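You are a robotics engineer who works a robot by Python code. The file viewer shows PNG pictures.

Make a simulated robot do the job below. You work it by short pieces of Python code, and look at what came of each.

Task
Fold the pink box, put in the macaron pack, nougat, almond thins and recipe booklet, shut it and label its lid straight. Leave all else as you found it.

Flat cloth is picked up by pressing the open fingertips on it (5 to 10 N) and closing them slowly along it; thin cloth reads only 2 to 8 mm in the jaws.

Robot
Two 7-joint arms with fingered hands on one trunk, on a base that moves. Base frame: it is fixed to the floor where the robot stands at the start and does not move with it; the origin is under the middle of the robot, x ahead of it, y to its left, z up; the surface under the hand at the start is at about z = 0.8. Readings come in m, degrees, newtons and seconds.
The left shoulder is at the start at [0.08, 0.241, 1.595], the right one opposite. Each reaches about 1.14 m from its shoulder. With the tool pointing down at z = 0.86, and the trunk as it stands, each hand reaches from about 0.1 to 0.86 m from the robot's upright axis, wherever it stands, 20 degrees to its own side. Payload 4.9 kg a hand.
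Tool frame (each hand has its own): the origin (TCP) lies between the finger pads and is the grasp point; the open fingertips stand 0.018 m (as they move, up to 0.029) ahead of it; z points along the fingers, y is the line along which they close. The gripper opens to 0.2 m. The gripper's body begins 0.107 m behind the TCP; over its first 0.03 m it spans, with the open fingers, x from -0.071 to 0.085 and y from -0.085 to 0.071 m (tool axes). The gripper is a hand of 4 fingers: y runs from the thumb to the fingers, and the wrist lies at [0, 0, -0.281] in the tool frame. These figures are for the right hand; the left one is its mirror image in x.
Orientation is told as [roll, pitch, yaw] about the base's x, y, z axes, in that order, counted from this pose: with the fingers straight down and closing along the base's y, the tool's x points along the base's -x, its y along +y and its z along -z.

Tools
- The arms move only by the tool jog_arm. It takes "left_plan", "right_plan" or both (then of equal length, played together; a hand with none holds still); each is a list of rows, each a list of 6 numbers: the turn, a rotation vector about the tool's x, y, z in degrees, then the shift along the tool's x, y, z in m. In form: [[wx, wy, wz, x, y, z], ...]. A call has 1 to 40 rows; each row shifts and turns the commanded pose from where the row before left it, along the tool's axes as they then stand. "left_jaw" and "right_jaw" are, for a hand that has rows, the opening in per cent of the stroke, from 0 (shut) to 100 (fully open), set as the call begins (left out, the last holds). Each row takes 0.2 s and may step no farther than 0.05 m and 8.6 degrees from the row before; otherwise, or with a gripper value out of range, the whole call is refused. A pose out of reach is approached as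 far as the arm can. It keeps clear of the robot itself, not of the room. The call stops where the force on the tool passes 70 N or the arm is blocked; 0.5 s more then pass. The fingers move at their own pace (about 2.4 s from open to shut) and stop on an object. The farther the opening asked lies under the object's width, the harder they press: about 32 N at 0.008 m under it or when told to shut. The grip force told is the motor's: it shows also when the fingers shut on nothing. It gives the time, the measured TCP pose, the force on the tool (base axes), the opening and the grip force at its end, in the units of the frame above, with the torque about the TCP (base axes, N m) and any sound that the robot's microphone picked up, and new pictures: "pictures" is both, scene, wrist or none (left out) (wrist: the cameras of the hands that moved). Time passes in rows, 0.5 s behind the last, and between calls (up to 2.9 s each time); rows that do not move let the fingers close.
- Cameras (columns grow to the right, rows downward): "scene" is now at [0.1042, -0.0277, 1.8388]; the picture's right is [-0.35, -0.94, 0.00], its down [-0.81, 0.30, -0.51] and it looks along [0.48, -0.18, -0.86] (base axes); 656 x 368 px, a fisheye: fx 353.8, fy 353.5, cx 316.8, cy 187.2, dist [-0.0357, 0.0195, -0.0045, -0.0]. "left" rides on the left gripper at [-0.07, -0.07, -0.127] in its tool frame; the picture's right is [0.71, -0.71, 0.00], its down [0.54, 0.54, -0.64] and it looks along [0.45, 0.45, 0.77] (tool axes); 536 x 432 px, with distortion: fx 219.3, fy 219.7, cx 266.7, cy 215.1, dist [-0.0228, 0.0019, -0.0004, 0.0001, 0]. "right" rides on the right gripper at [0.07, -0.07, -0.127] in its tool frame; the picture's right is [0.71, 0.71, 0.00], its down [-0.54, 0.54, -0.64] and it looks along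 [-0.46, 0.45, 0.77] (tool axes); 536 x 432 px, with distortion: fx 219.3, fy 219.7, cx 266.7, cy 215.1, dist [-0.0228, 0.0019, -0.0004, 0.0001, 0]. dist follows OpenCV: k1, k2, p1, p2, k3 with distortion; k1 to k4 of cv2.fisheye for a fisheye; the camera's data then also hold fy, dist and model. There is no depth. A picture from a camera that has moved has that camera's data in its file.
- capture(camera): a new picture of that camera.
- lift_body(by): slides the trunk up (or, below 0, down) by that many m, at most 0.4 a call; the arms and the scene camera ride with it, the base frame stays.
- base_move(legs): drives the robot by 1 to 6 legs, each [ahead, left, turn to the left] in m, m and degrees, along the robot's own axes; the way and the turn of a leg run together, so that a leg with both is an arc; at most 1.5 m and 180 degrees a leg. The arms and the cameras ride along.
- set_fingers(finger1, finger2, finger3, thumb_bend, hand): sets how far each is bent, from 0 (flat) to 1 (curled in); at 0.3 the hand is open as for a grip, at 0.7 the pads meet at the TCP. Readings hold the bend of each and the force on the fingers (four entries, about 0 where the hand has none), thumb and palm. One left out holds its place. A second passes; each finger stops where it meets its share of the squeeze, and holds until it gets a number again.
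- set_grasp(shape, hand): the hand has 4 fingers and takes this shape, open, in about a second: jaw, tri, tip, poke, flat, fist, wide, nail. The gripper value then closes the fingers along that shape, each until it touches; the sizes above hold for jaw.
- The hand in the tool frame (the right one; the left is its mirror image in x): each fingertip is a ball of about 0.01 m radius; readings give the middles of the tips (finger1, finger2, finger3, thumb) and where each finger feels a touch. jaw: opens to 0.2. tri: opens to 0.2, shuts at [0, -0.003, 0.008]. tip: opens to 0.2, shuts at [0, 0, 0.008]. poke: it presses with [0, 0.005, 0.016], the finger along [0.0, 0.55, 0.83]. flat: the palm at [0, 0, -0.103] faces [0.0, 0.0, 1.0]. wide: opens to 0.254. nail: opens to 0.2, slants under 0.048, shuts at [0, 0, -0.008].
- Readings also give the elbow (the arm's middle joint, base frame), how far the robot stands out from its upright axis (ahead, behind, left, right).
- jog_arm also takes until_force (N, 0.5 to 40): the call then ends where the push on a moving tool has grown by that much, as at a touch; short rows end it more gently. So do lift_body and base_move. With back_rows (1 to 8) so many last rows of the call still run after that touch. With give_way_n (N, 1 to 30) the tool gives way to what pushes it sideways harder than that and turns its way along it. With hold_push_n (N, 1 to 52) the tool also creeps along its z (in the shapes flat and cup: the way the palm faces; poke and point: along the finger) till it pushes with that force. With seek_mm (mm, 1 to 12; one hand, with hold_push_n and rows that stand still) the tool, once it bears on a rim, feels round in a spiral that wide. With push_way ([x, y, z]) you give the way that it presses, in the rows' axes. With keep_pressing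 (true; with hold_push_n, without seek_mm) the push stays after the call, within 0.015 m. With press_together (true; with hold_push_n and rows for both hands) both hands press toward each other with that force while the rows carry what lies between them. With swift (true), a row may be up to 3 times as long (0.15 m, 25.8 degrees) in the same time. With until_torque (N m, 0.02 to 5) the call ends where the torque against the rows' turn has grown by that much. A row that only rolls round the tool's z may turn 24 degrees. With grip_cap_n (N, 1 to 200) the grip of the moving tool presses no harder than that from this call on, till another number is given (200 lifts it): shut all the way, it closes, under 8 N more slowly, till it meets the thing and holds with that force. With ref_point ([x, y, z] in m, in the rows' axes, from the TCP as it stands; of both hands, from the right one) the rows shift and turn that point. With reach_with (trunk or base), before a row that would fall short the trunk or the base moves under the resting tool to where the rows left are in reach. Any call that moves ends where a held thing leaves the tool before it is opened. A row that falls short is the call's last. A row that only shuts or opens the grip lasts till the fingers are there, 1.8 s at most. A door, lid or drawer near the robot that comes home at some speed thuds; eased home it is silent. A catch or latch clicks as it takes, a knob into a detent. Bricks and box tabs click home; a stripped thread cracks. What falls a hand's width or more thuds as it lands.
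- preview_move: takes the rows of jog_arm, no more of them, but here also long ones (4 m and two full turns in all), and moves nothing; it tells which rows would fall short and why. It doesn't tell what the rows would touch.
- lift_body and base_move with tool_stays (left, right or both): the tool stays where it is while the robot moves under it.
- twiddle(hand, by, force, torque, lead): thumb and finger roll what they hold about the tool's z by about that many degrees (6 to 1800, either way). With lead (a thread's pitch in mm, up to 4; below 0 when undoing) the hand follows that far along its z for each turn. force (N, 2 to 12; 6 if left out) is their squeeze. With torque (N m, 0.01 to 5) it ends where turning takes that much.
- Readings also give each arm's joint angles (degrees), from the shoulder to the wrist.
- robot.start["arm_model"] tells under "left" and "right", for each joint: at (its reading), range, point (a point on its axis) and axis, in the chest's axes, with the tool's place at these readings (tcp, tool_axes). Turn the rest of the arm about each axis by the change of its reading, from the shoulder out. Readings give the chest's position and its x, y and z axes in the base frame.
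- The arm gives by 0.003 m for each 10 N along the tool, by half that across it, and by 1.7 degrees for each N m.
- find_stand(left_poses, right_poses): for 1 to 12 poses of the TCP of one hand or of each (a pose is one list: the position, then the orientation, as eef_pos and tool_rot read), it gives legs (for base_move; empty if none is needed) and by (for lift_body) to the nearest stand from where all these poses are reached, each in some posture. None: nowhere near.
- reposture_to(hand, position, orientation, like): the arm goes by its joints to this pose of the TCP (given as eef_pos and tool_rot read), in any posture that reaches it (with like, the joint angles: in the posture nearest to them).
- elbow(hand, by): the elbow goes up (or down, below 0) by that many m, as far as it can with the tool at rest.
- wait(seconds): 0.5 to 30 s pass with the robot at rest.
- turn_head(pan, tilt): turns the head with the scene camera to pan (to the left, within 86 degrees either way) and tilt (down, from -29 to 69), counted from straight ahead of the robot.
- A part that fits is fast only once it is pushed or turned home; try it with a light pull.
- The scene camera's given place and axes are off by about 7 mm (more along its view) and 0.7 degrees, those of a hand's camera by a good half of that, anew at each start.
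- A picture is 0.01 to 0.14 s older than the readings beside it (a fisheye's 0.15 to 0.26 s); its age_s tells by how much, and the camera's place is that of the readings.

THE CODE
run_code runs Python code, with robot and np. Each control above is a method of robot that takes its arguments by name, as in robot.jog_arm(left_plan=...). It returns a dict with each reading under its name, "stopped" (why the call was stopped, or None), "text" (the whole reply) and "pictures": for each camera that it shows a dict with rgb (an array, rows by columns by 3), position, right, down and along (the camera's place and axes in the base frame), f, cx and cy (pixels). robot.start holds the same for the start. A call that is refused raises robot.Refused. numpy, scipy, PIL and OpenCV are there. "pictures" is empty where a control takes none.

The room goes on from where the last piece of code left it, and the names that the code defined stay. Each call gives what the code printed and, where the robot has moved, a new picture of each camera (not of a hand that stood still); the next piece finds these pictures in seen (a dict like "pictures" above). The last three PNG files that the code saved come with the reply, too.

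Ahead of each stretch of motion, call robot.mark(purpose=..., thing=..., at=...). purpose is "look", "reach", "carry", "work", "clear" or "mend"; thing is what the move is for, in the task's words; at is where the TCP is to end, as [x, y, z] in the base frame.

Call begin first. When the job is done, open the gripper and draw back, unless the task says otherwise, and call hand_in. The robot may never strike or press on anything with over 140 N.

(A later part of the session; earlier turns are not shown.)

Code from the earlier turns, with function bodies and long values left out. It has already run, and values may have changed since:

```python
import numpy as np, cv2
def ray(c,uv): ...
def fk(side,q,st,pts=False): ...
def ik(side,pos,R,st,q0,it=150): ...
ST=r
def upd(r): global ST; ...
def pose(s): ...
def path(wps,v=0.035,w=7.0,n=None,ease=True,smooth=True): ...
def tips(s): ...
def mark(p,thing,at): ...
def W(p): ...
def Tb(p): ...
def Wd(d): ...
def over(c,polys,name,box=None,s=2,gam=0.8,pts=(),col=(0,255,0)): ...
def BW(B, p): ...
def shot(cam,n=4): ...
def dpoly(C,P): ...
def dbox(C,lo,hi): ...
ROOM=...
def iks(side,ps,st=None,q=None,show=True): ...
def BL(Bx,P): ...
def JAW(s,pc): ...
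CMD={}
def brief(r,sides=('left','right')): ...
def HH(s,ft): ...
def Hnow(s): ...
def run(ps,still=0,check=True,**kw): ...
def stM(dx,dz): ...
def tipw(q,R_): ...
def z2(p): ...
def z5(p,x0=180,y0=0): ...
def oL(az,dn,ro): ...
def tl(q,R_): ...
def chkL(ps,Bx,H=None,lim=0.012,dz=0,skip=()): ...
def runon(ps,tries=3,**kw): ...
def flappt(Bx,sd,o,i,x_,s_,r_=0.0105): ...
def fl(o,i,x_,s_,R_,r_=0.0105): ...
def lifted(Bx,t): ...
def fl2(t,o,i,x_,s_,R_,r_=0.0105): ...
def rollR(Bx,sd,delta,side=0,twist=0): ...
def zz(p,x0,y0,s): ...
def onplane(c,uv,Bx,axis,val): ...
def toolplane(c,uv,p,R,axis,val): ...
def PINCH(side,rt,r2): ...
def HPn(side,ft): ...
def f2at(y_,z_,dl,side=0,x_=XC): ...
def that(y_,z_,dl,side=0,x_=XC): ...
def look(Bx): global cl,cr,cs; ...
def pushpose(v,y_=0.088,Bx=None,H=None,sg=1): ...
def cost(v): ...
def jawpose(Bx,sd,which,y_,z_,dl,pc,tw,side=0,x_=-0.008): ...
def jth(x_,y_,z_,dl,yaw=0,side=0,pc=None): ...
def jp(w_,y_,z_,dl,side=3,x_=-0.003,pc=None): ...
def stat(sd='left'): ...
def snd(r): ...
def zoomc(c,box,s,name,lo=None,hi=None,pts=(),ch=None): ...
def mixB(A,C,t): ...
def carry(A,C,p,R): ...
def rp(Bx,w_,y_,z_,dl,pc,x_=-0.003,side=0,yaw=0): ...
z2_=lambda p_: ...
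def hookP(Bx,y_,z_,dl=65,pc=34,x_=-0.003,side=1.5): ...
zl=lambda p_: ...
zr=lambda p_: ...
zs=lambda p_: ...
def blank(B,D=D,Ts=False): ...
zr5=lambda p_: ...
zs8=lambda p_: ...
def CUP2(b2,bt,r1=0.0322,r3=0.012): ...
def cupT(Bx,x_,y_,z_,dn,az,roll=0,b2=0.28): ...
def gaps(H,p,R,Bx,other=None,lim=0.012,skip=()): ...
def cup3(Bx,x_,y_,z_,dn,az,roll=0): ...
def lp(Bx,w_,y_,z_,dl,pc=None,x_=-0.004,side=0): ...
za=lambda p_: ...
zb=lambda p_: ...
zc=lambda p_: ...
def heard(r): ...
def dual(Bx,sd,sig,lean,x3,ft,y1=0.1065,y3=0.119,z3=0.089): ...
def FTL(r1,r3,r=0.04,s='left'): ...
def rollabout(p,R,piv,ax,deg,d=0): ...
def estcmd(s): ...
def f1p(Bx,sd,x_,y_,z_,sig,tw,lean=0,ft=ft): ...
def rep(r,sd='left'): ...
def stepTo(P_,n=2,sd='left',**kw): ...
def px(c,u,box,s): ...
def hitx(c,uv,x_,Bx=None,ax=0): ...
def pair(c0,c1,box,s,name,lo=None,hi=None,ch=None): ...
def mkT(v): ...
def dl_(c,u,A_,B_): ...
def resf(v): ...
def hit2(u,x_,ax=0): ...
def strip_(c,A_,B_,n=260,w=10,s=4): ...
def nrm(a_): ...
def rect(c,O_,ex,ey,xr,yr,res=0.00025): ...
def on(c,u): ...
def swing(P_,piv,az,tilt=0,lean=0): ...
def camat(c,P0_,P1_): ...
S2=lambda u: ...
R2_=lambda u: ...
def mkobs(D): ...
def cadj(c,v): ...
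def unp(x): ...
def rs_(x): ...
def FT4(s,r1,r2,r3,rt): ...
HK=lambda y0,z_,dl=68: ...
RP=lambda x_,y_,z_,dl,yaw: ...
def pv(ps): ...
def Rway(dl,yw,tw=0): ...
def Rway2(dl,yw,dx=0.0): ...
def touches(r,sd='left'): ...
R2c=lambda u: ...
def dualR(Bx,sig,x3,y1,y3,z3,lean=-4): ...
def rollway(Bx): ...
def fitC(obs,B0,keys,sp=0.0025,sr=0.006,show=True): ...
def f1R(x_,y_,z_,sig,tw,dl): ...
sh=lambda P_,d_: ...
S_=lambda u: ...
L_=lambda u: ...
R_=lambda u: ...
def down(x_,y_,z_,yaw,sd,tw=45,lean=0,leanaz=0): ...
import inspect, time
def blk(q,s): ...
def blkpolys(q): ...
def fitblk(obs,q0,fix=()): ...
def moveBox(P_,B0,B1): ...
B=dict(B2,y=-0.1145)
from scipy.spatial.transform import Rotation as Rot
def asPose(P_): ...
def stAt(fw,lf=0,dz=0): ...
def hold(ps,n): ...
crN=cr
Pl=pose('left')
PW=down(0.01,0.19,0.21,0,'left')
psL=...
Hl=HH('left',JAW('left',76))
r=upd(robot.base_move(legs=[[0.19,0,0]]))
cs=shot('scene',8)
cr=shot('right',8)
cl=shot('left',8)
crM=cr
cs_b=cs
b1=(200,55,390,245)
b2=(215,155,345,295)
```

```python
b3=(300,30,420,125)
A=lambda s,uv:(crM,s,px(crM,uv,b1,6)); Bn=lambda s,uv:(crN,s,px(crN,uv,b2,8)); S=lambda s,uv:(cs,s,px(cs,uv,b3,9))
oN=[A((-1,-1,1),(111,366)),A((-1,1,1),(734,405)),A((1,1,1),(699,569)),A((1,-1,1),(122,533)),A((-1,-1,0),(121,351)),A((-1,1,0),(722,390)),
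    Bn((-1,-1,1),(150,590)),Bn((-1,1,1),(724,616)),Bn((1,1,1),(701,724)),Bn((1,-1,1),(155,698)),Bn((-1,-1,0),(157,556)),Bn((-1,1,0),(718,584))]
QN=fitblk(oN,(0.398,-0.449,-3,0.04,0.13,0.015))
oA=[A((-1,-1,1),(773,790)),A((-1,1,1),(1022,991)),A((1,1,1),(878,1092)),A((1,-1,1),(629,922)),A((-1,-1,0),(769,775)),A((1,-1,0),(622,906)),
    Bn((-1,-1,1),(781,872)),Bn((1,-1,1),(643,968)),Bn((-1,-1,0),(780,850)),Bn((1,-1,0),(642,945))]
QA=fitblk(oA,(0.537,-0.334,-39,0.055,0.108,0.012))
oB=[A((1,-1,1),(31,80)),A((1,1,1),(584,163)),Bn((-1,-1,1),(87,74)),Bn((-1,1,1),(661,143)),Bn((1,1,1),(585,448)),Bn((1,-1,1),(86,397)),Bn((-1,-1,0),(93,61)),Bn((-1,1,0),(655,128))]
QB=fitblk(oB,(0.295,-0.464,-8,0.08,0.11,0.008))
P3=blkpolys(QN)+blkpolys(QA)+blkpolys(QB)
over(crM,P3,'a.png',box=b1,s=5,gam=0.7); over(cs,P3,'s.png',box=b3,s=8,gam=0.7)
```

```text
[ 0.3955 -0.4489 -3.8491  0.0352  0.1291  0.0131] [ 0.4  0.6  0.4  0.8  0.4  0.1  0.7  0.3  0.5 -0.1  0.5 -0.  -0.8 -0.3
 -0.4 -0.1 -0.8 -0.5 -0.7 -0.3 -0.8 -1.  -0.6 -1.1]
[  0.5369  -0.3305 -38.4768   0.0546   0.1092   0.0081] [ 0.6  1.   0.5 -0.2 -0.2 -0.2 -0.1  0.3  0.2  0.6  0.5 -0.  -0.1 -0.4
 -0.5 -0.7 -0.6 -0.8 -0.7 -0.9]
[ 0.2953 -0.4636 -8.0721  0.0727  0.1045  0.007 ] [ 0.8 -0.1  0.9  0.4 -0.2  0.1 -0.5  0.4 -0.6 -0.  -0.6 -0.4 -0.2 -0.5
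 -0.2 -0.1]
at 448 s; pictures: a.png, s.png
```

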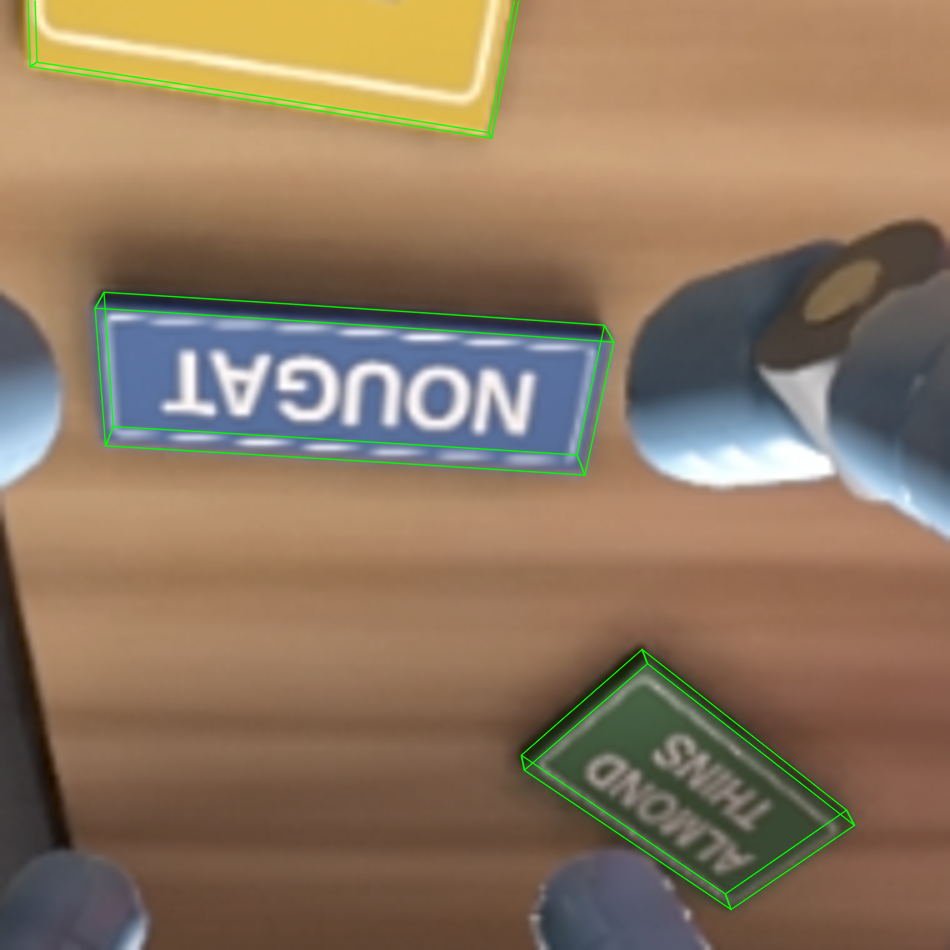

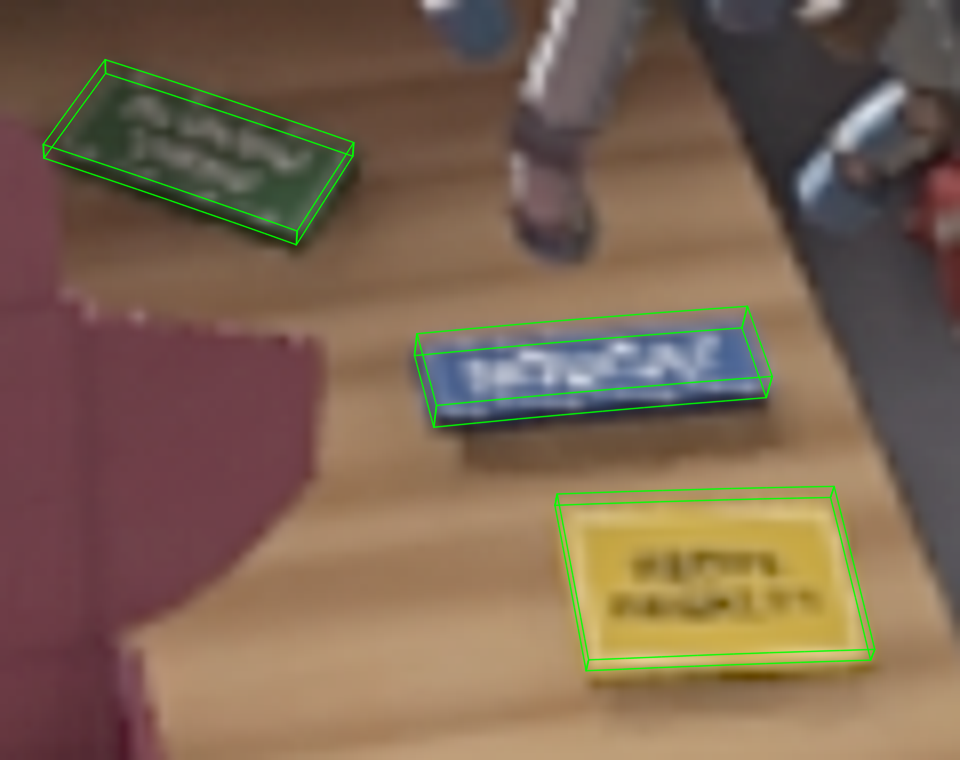

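```python
for k in ('noug','book','alm'): ROOM.pop(k,None)
for yaw,y_,z_,pc in ((90,0.052,0.049,36),(0,-0.027,0.049,50),(0,-0.027,0.057,62)):
    for dz in (0,0.03,0.06,0.09):
        P_=down(B['x'],B['y']+y_,z_+dz,yaw+B['yaw'],'right'); print(yaw,dz,gaps(HH('right',JAW('right',pc)),*P_,B,None,lim=0.015))
PG=down(QN[0],QN[1],0.0225,QN[2],'right')
psR=path([pose('right'),PG],n=7)
mark('reach','nougat',PG[0])
r=runon({'right':psR},right_jaw=42); print([Tb(t).round(4) for t in tips('right')])
cr=shot('right'); over(cr,blkpolys(QN),'r.png',s=2)
```

```text
90 0 {'eFL:f2': 8, 'eBL:f3': 8, 'oL:f2': 10, 'oL:f3': 10, 'tL:f2': 5, 'tL:f3': 5, 'iL:f2': 5, 'iL:f3': 5}
90 0.03 {}
90 0.06 {}
90 0.09 {}
0 0 {'lid:f2': 15, 'lid:f3': 15}
0 0.03 {}
0 0.06 {}
0 0.09 {}
0 0 {'lid:f2': 13, 'lid:f3': 13}
0 0.03 {}
0 0.06 {}
0 0.09 {}
  err right [2.7 0.5 0.4] 0.4
t 450.2 stopped: None
  right [ 0.3982 -0.4483  0.0229] F(table) [-0.4 -0.1 -0.1] w 0.084 ff [0.0, 0.0, 0.0, 0.1, 0.0, 0.1] q [51, 58, -90, 82, 58, -86, -9]
[array([ 0.3642, -0.4087,  0.015 ]), array([ 0.4376, -0.4136,  0.0156]), array([ 0.433 , -0.4875,  0.0152]), array([ 0.36  , -0.4837,  0.0145])]
at 450 s; pictures: scene, right, r.png
```

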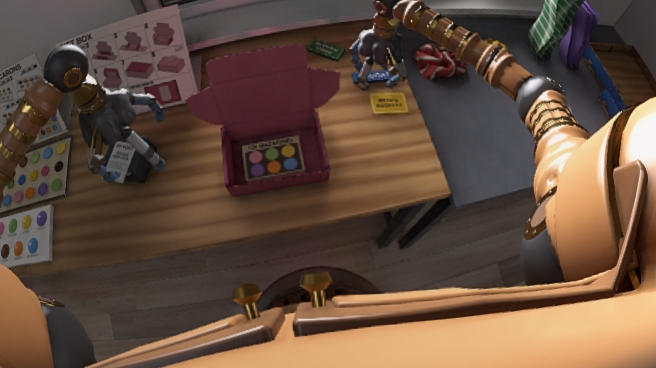

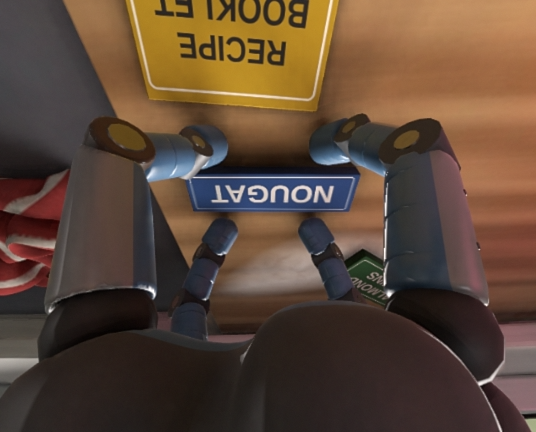

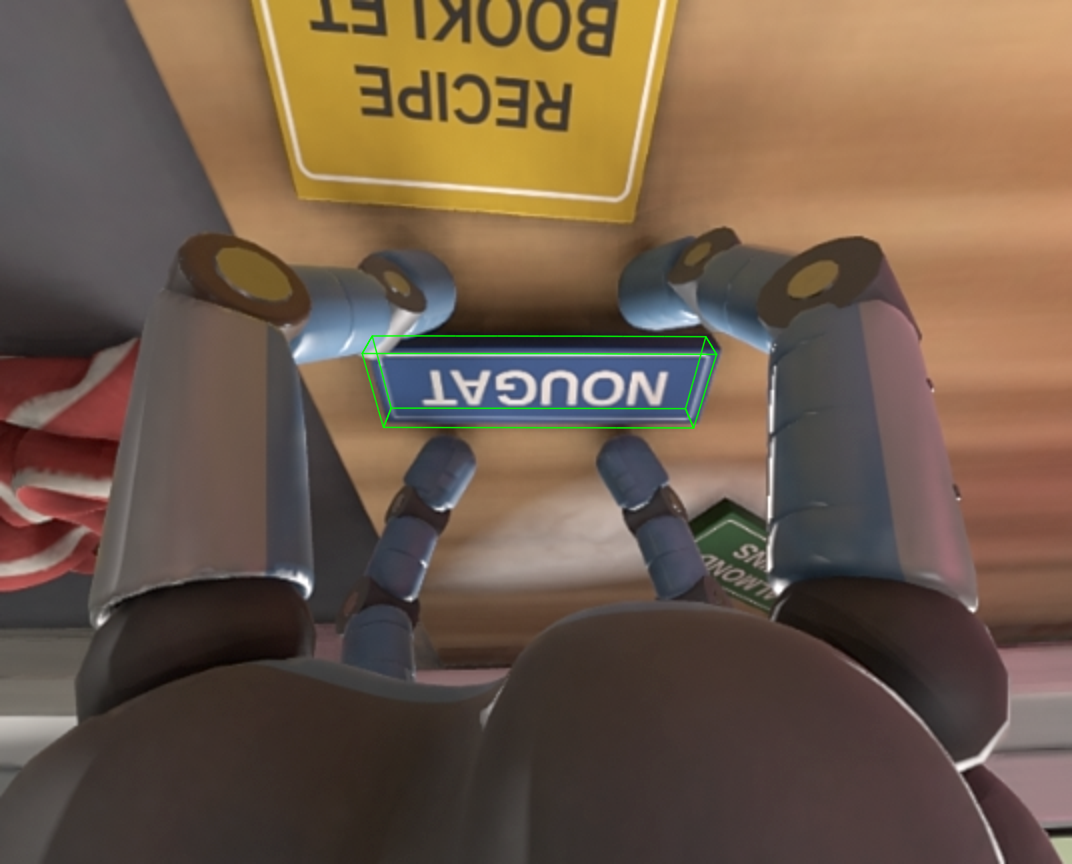

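```python
p,R=pose('right'); PG=(p+Wd([-0.0035,0.0005,-0.002]),R)
r=runon({'right':hold(path([(p,R),PG],n=2),6)},right_jaw=0,grip_cap_n=8); print([Tb(t).round(4) for t in tips('right')])
cr=shot('right'); over(cr,blkpolys(QN),'r.png',box=(150,100,400,260),s=4)
```

```text
err right [ 0.1 -1.2 -1. ] 0.1
t 451.9 stopped: None
  right [ 0.3948 -0.4491  0.0199] F(table) [ 0.1 -0.3  0.2] w 0.0528 ff [0.4, 0.8, 0.7, 0.0, 1.4, 0.1] q [51, 58, -90, 83, 58, -85, -9]
    right_touch : [[0.031, 0.0062, 0.0079], [0.0064, 0.0315, 0.0085], [-0.0334, -0.0061, 0.0077], [-0.0063, -0.0292, 0.0087]]
[array([ 0.3693, -0.4206,  0.0114]), array([ 0.4231, -0.4238,  0.0111]), array([ 0.4215, -0.479 ,  0.0124]), array([ 0.3683, -0.472 ,  0.0108])]
at 452 s; pictures: scene, right, r.png
```

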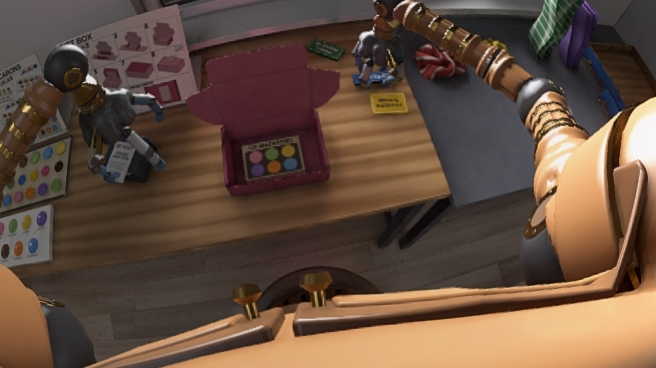

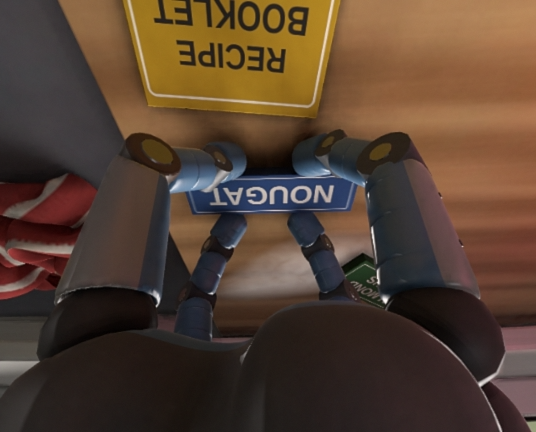

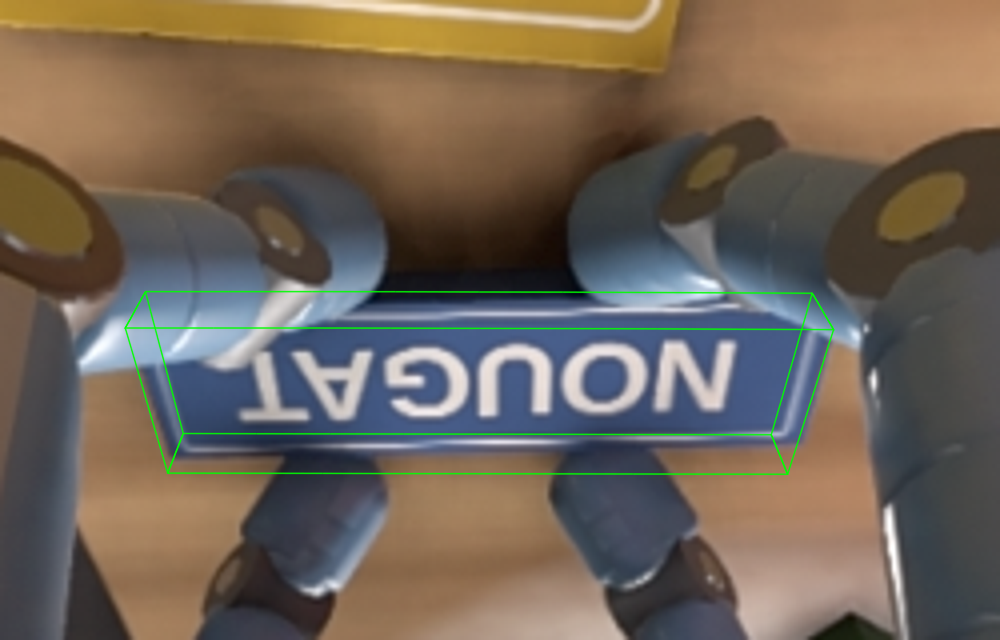

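```python
CMD.clear(); p,R=pose('right')
def BX(x_,y_): 
    q=Tb(np.ravel(BW(B,[x_,y_,0]))); return q[0],q[1]
yw=90+B['yaw']
PB1=down(*BX(0.002,0.046),0.075,yw,'right')
psR=[(p,R)]+path([(p,R),(p+Wd([-0.002,0,0.035]),R),down(0.33,-0.44,0.11,10,'right'),down(0.21,-0.39,0.135,40,'right'),down(0.172,-0.25,0.135,70,'right'),down(*BX(-0.004,0.02),0.13,yw-3,'right'),down(*BX(0.001,0.044),0.105,yw,'right'),PB1],n=24)
Hr=Hnow('right'); Hl=Hnow('left')
def itemgap(P_,Pg,Q,Bx):
    C=np.array([blk(Q,(a,b,z)) for a in (-1,0,1) for b in (-1,-0.5,0,0.5,1) for z in (0,1)]); C=(C-Pg[0])@Pg[1]@P_[1].T+P_[0]
    return {k:int(dpoly(C,P).min()*1000) for k,P in blank(Bx).items() if dpoly(C,P).min()<0.015}
for i,P_ in enumerate(psR): print(i,Tb(P_[0]).round(3),gaps(Hr,*P_,B,(Hl,*pose('left')),lim=0.015),itemgap(P_,(p,R),QN,B))
print(pv({'right':psR}))
```

```text
0 [ 0.395 -0.449  0.02 ] {'table:f1': -3, 'table:f2': -3, 'table:f3': -2, 'table:th': -4} {}
1 [ 0.394 -0.449  0.034] {'table:f1': 11, 'table:f2': 10, 'table:f3': 12, 'table:th': 10} {}
2 [ 0.393 -0.449  0.056] {} {}
3 [ 0.379 -0.448  0.079] {} {}
4 [ 0.353 -0.444  0.099] {} {}
5 [ 0.328 -0.44   0.111] {} {}
6 [ 0.303 -0.434  0.118] {} {}
7 [ 0.276 -0.428  0.125] {} {}
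8 [ 0.249 -0.419  0.13 ] {} {}
9 [ 0.226 -0.408  0.133] {} {}
10 [ 0.212 -0.394  0.135] {} {}
11 [ 0.205 -0.375  0.135] {} {}
12 [ 0.197 -0.35   0.135] {} {}
13 [ 0.189 -0.323  0.135] {'wR:f3': 8} {}
14 [ 0.182 -0.293  0.135] {'wR:f3': 15} {}
15 [ 0.175 -0.265  0.135] {} {}
16 [ 0.17  -0.237  0.135] {} {}
17 [ 0.168 -0.208  0.135] {} {}
18 [ 0.17  -0.178  0.134] {} {}
19 [ 0.173 -0.148  0.133] {} {}
20 [ 0.177 -0.12   0.132] {} {}
21 [ 0.181 -0.096  0.13 ] {} {}
22 [ 0.186 -0.074  0.111] {} {}
23 [ 0.188 -0.07   0.089] {} {}
24 [ 0.188 -0.07   0.075] {} {}
every row is in reach
at 452 s; pictures: scene
```

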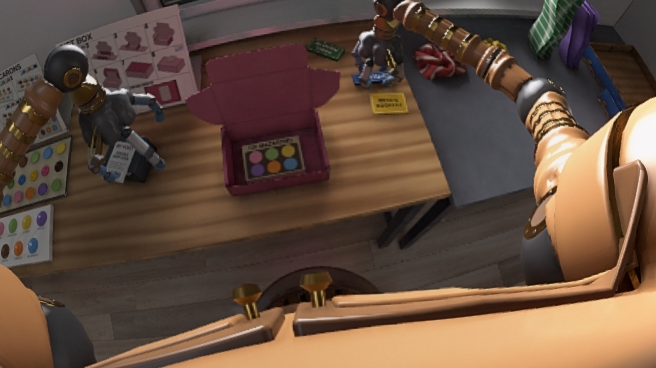

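```python
psR=[(p,R)]+path([(p,R),(p+Wd([-0.002,0,0.035]),R),down(0.32,-0.445,0.11,10,'right'),down(0.195,-0.39,0.135,40,'right'),down(0.163,-0.25,0.135,70,'right'),down(*BX(-0.004,0.02),0.13,yw-3,'right'),down(*BX(0.001,0.044),0.105,yw,'right'),PB1],n=23)
mark('carry','nougat',W([*BX(0.002,0.046),0.049]))
r=runon({'right':psR}); print(heard(r))
cr=shot('right'); over(cr,list(blank(B).values()),'r.png',s=2)
```

```text
err right [2.2 0.1 1.9] 0.3
t 457.8 stopped: None
  right [ 0.1902 -0.07    0.0769] F(table) [ 0.6  0.7 -1.4] w 0.0511 ff [7.1, 8.5, 8.5, 0.0, 9.9, 0.0] q [22, 62, -100, 108, 61, -90, -46]
    right_touch : [[0.0297, 0.0059, 0.0078], [0.0024, 0.0299, 0.0083], [-0.0324, -0.0043, 0.0069], [-0.0045, -0.0283, 0.0077]]
[]
at 458 s; pictures: scene, right, r.png
```

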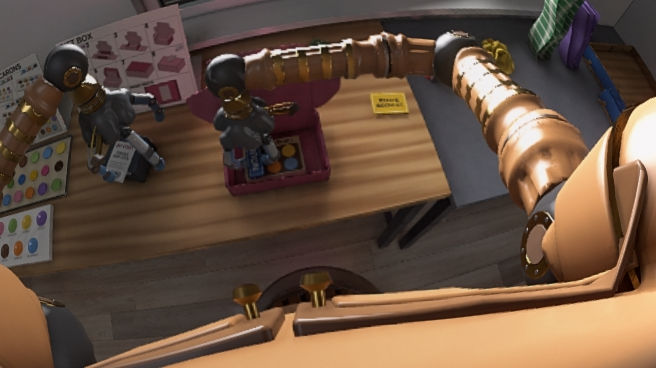

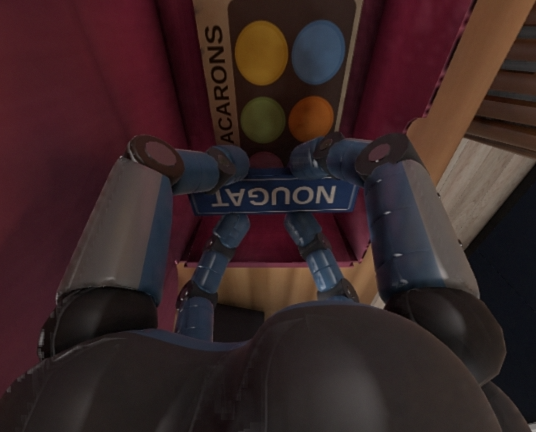

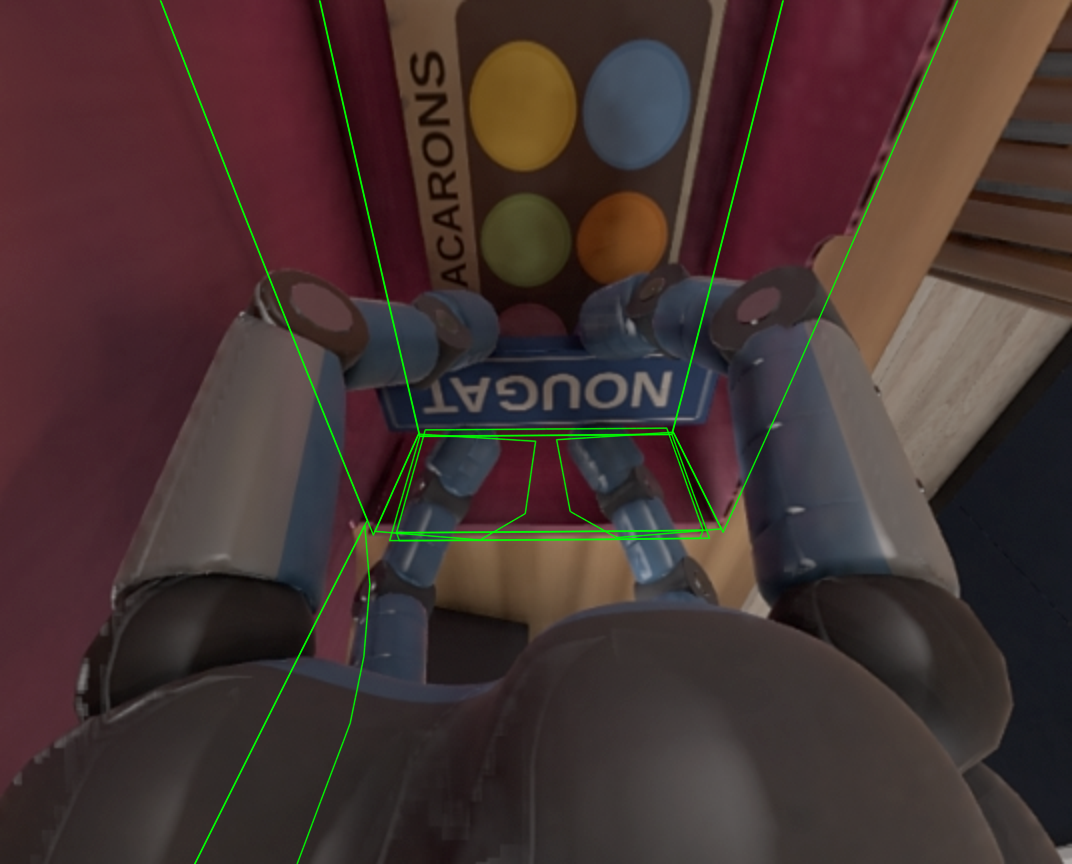

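```python
CMD.clear(); p,R=pose('right')
PB2=(p+Wd([-0.002,-0.003,-0.033]),R)
r=run({'right':path([(p,R),(p+Wd([-0.002,-0.003,-0.015]),R),PB2],n=7,ease=False)},until_force=2.5); print(heard(r)); print([BL(B,t).round(4) for t in tips('right')])
```

```text
t 459.8 stopped: stopped in row 7 (right hand): the force on the tool changed by as much as was asked; the commanded pose now lies on the row's line, as far along as the tool got
  right [ 0.1869 -0.073   0.0503] F(table) [-0.7 -0.   0.5] w 0.0515 ff [7.5, 8.9, 9.1, 0.0, 10.4, 0.0] q [22, 60, -102, 106, 59, -88, -46]
    right_touch : [[0.0295, 0.005, 0.0071], [0.0037, 0.0297, 0.0082], [-0.0326, -0.0046, 0.0078], [-0.0048, -0.0279, 0.0081]]
[]
[array([-0.0249,  0.0182,  0.0393]), array([-0.024 ,  0.0682,  0.0379]), array([0.0261, 0.0694, 0.0386]), array([0.0237, 0.0193, 0.0383])]
at 460 s; pictures: scene, right
```

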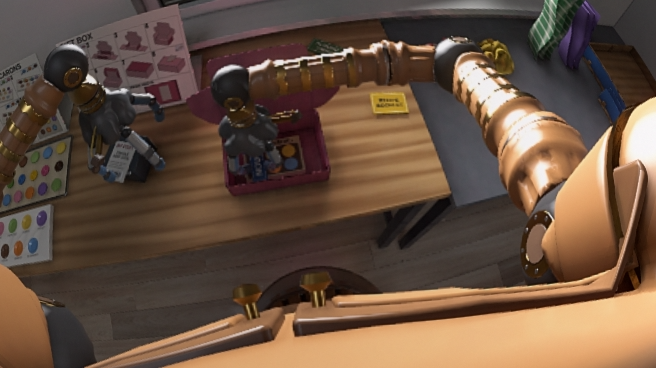

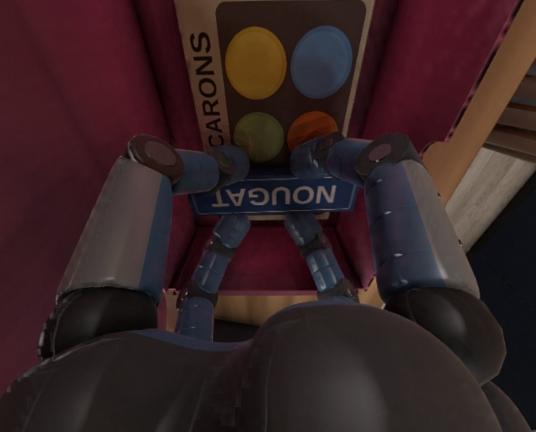

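```python
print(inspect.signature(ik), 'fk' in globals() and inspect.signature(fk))
def armpts(side,q,st=None):
    st=st or ST; am=robot.start['arm_model'][side]; P_=np.array(am['point'],float); Ax=np.array(am['axis'],float); Ax/=np.linalg.norm(Ax,axis=1)[:,None]; t=np.array(am['tcp'],float)
    P_=np.vstack([P_,t]); Ax=Ax.copy()
    for i in range(7):
        Q=Rot.from_rotvec(Ax[i]*np.radians(q[i]-am['at'][i])).as_matrix(); P_[i+1:]=(P_[i+1:]-P_[i])@Q.T+P_[i]; Ax[i+1:]=Ax[i+1:]@Q.T
    return np.array(st['chest position'])+P_@np.array(st['chest axes'])
print(Tb(armpts('right',ST['right_joint angles'])[-1]),Tb(pose('right')[0]),Tb(armpts('right',ST['right_joint angles'])[3]),Tb(ST['right_elbow']))
def armchk(side,ps,Bx,lim=0.04):
    q=np.array(ST[side+'_joint angles'],float); out=[]
    for i,(p_,R_) in enumerate(ps):
        q,e=ik(side,q,p_,R_,ST) if False else (iks(side,[(p_,R_)],None,q,False),0)
        q=np.array(q[0] if isinstance(q,tuple) else q,float); A_=armpts(side,q)
        C=np.array([A_[3]*(1-t)+A_[5]*t for t in np.linspace(0,1,15)]+[A_[5]*(1-t)+A_[6]*t for t in (0.5,1)])
        Bi=Bx(i) if callable(Bx) else Bx
        d={k:int((dpoly(C,P).min()-0.05)*1000) for k,P in blank(Bi).items() if dpoly(C,P).min()-0.05<lim}
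        d.update({k:int((dbox(C,*v).min()-0.05)*1000) for k,v in ROOM.items() if dbox(C,*v).min()-0.05<lim})
        out.append((q.round(0).tolist(),d))
    return out
CMD.clear(); p,R=pose('right')
PA1=down(QA[0]-0.002,QA[1],0.06,QA[2]+90,'right')
psR=[(p,R)]*2+path([(p,R),(p+Wd([-0.001,0,0.045]),R),down(*BX(-0.006,0.02),0.135,yw-3,'right'),down(0.163,-0.25,0.135,75,'right'),down(0.195,-0.40,0.13,65,'right'),down(0.32,-0.45,0.125,58,'right'),down(0.47,-0.39,0.11,53,'right'),PA1],n=28)
ac=armchk('right',psR,B)
for i,P_ in enumerate(psR): print(i,Tb(P_[0]).round(3),gaps(HH('right',JAW('right',34 if i<8 else 56)),*P_,B,None,lim=0.015),ac[i])
print(pv({'right':psR}))
```

```text
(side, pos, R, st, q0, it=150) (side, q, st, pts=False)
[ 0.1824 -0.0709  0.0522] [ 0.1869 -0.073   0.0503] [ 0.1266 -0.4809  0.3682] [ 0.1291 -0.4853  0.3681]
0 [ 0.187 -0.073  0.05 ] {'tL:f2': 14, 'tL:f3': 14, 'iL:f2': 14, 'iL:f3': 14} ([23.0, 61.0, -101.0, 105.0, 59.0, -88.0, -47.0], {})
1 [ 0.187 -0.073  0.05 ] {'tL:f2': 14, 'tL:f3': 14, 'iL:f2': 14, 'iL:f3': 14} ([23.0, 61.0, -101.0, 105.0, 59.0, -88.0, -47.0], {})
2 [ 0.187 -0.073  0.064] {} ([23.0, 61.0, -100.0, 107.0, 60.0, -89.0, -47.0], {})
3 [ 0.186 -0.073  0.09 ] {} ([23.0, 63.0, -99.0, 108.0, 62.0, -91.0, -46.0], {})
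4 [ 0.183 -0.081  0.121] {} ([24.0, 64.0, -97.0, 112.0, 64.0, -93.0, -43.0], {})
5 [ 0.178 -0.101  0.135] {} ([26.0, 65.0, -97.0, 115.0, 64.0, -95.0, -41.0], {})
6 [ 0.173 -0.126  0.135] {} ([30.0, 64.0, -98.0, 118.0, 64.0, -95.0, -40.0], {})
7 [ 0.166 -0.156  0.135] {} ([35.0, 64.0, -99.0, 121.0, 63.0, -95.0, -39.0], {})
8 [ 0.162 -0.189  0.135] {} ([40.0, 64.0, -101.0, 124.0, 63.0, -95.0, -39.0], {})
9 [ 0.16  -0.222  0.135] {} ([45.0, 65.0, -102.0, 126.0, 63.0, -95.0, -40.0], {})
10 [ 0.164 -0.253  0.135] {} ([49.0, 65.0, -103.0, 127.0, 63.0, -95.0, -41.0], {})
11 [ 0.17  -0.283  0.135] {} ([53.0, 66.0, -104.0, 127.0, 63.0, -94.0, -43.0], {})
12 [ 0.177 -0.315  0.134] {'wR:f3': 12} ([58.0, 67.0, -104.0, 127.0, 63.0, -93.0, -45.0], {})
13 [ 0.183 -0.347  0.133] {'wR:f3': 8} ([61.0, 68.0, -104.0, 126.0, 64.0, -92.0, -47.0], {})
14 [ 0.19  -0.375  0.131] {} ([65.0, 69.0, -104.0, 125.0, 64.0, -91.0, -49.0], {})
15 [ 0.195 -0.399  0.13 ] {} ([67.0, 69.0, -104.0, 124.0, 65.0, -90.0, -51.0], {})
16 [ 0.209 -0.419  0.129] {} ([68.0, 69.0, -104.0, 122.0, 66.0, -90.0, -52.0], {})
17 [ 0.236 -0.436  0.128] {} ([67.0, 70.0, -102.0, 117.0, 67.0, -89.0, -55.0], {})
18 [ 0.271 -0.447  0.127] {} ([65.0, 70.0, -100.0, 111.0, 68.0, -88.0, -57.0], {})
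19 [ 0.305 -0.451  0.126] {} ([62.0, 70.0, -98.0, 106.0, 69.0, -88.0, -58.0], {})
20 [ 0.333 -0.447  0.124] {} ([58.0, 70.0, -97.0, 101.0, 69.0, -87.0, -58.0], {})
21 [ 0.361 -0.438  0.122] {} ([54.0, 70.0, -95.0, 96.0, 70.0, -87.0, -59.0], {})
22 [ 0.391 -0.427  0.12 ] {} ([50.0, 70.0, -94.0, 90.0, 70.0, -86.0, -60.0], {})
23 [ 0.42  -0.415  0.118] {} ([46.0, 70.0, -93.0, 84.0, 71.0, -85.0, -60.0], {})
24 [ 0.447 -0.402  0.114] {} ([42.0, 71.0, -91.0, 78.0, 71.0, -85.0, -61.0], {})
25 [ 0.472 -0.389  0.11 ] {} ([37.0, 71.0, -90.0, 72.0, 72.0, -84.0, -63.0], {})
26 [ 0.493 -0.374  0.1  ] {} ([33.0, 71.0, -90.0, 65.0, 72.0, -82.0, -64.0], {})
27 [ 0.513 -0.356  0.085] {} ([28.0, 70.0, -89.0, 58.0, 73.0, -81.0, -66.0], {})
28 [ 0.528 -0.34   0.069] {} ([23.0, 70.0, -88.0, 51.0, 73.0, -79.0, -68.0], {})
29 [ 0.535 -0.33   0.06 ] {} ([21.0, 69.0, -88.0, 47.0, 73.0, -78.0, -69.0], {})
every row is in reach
at 460 s; pictures: scene
```

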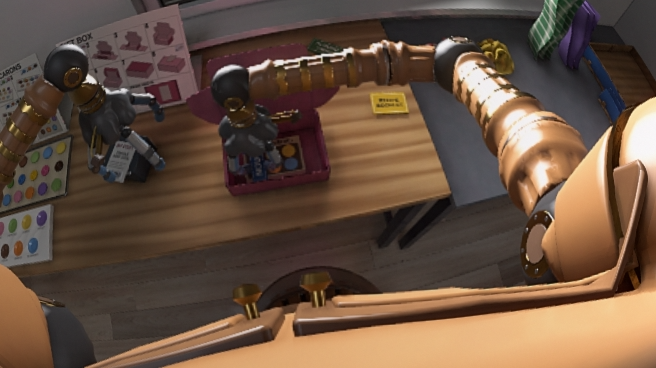

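```python
def hitz(c,uv,z_):
    d=np.ravel(ray(c,np.array(uv,float))); o=np.array(c['position']); t=(0.8+z_-o[2])/d[2]; return Tb(o+t*d)
print('table far edge',hitz(crM,(380,257),0.0025),hitz(crN,(260,305),0.0025))
over(crM,[],'a.png',box=(330,220,536,400),s=5,gam=0.7); over(crN,[],'b.png',box=(200,260,400,370),s=5,gam=0.7)
def lineX(X_,z_): return np.array([W([X_,y_,z_]) for y_ in np.linspace(-0.7,0.1,30)])
L=[np.vstack([lineX(X_,z_),lineX(X_,z_)[::-1]]) for X_,z_ in ((0.69,0.0025),(0.69,0.1))]
over(cs_b,L,'s.png',box=(180,0,450,80),s=5,gam=0.7)
```

```text
table far edge [ 0.6647 -0.2121  0.0025] [ 0.6793 -0.4714  0.0025]
at 460 s; pictures: a.png, b.png, s.png
```

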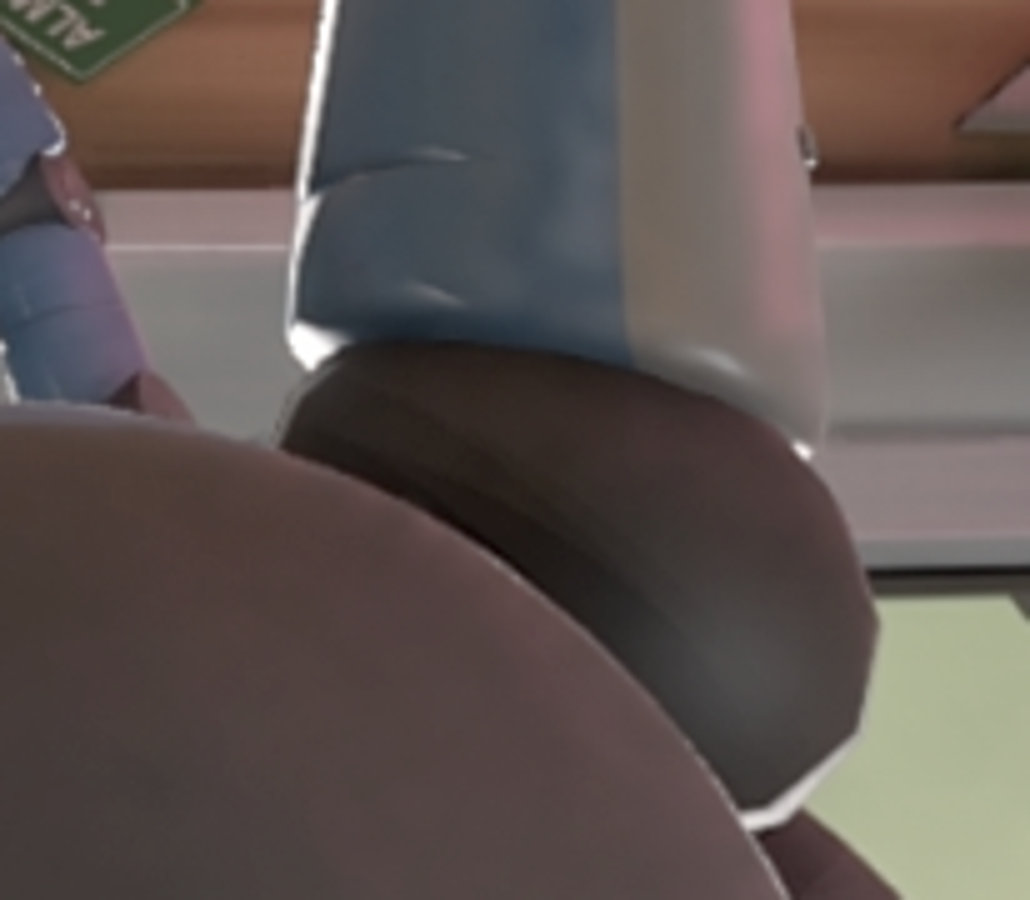

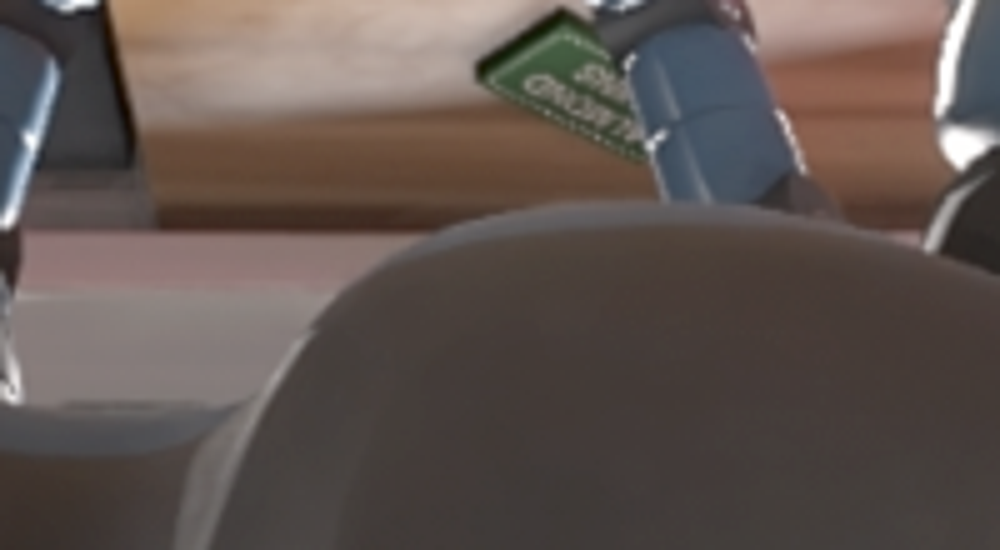

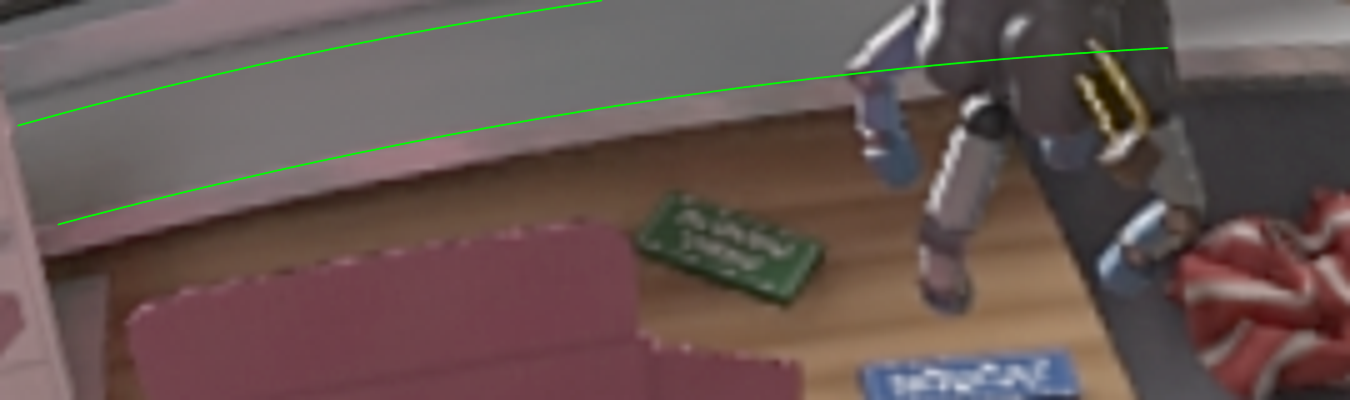

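```python
def xz(obs):
    M=[];b=[]
    for c,uv in obs:
        o=Tb(np.array(c['position'])); d=Tb(np.array(c['position'])+np.ravel(ray(c,np.array(uv,float))))-o; n=np.array([d[2],-d[0]]); n/=np.linalg.norm(n); M.append(n); b.append(n@o[[0,2]])
    return np.linalg.lstsq(np.array(M),np.array(b),rcond=None)[0]
print('lower',xz([(crM,(370,257.4)),(crN,(240,306))]),xz([(crM,(370,257.4)),(crN,(240,306)),(cs_b,(180+600/5,149/5))]))
print('upper',xz([(crM,(370,269)),(crN,(240,318.2))]),xz([(crM,(370,269)),(crN,(240,318.2)),(cs_b,(180+600/5,116/5))]))
```

```text
lower [0.6319 0.0293] [0.6061 0.0438]
upper [0.6183 0.0658] [0.603  0.0736]
at 460 s; pictures: none, as the robot has not moved
```

```python
ROOM['sill']=((0.60,-1.2,0.035),(0.8,0.2,0.078))
yA=QA[2]+90
Pg=down(QA[0],QA[1],0.02,yA,'right'); T=np.array([Tb(Pg[0]+Pg[1]@t) for t in np.array(JAW('right',56))]); kf=int(np.argmax(T[:,0])); off=T[kf]-Tb(Pg[0]); print(kf,off)
print('direct grasp',gaps(HH('right',JAW('right',56)),*Pg,B,None,lim=0.03))
PD=down(QA[0]-off[0],QA[1]-off[1],0.028,yA,'right'); print('drag',Tb(PD[0]),gaps(HH('right',JAW('right',56)),*PD,B,None,lim=0.04))
print('after',gaps(HH('right',JAW('right',56)),Pg[0]+Wd([-0.06,0,0]),Pg[1],B,None,lim=0.04))
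PA1=(PD[0]+Wd([-0.004,-0.004,0.05]),PD[1])
psR=[(p,R)]*2+path([(p,R),(p+Wd([-0.001,0,0.045]),R),down(*BX(-0.006,0.02),0.135,yw-3,'right'),down(0.158,-0.25,0.135,75,'right'),down(0.185,-0.405,0.13,65,'right'),down(0.31,-0.45,0.125,58,'right'),down(0.42,-0.39,0.105,53,'right'),PA1],n=25)
for i,P_ in enumerate(psR):
    g_=gaps(HH('right',JAW('right',34)),*P_,B,None,lim=0.02)
    if g_: print(i,Tb(P_[0]).round(3),g_)
print(pv({'right':psR}))
mark('reach','almond thins',PA1[0])
r=runon({'right':psR},right_jaw=34); print(heard(r))
cr=shot('right',8); over(cr,blkpolys(QA),'r.png',s=2); cs=shot('scene'); over(cs,[],'s.png',box=(180,20,440,210),s=4)
```

```text
2 [ 0.0656  0.0075 -0.008 ]
direct grasp {'table:f1': -2, 'table:f2': -2, 'table:f3': -2, 'table:th': -2, 'sill:f3': -29}
drag [ 0.4714 -0.338   0.028 ] {'table:f1': 6, 'table:f2': 6, 'table:f3': 6, 'table:th': 6, 'sill:f3': 29}
after {'table:f1': -2, 'table:f2': -2, 'table:f3': -2, 'table:th': -2, 'sill:f3': 23}
0 [ 0.187 -0.073  0.05 ] {'eFL:f2': 17, 'eBL:f3': 17, 'oL:f2': 20, 'oL:f3': 20, 'tL:f2': 14, 'tL:f3': 14, 'iL:f2': 14, 'iL:f3': 14}
1 [ 0.187 -0.073  0.05 ] {'eFL:f2': 17, 'eBL:f3': 17, 'oL:f2': 20, 'oL:f3': 20, 'tL:f2': 14, 'tL:f3': 14, 'iL:f2': 14, 'iL:f3': 14}
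every row is in reach
  err right [ 0.9 -1.4  0.4] 0.2
t 466.5 stopped: None
  right [ 0.4682 -0.3434  0.0784] F(table) [ 0.7  0.8 -0.3] w 0.0685 ff [0.0, 0.0, 0.0, 0.0, 0.1, 0.0] q [34, 68, -91, 72, 69, -82, -57]
[]
at 467 s; pictures: scene, right, r.png, s.png
```

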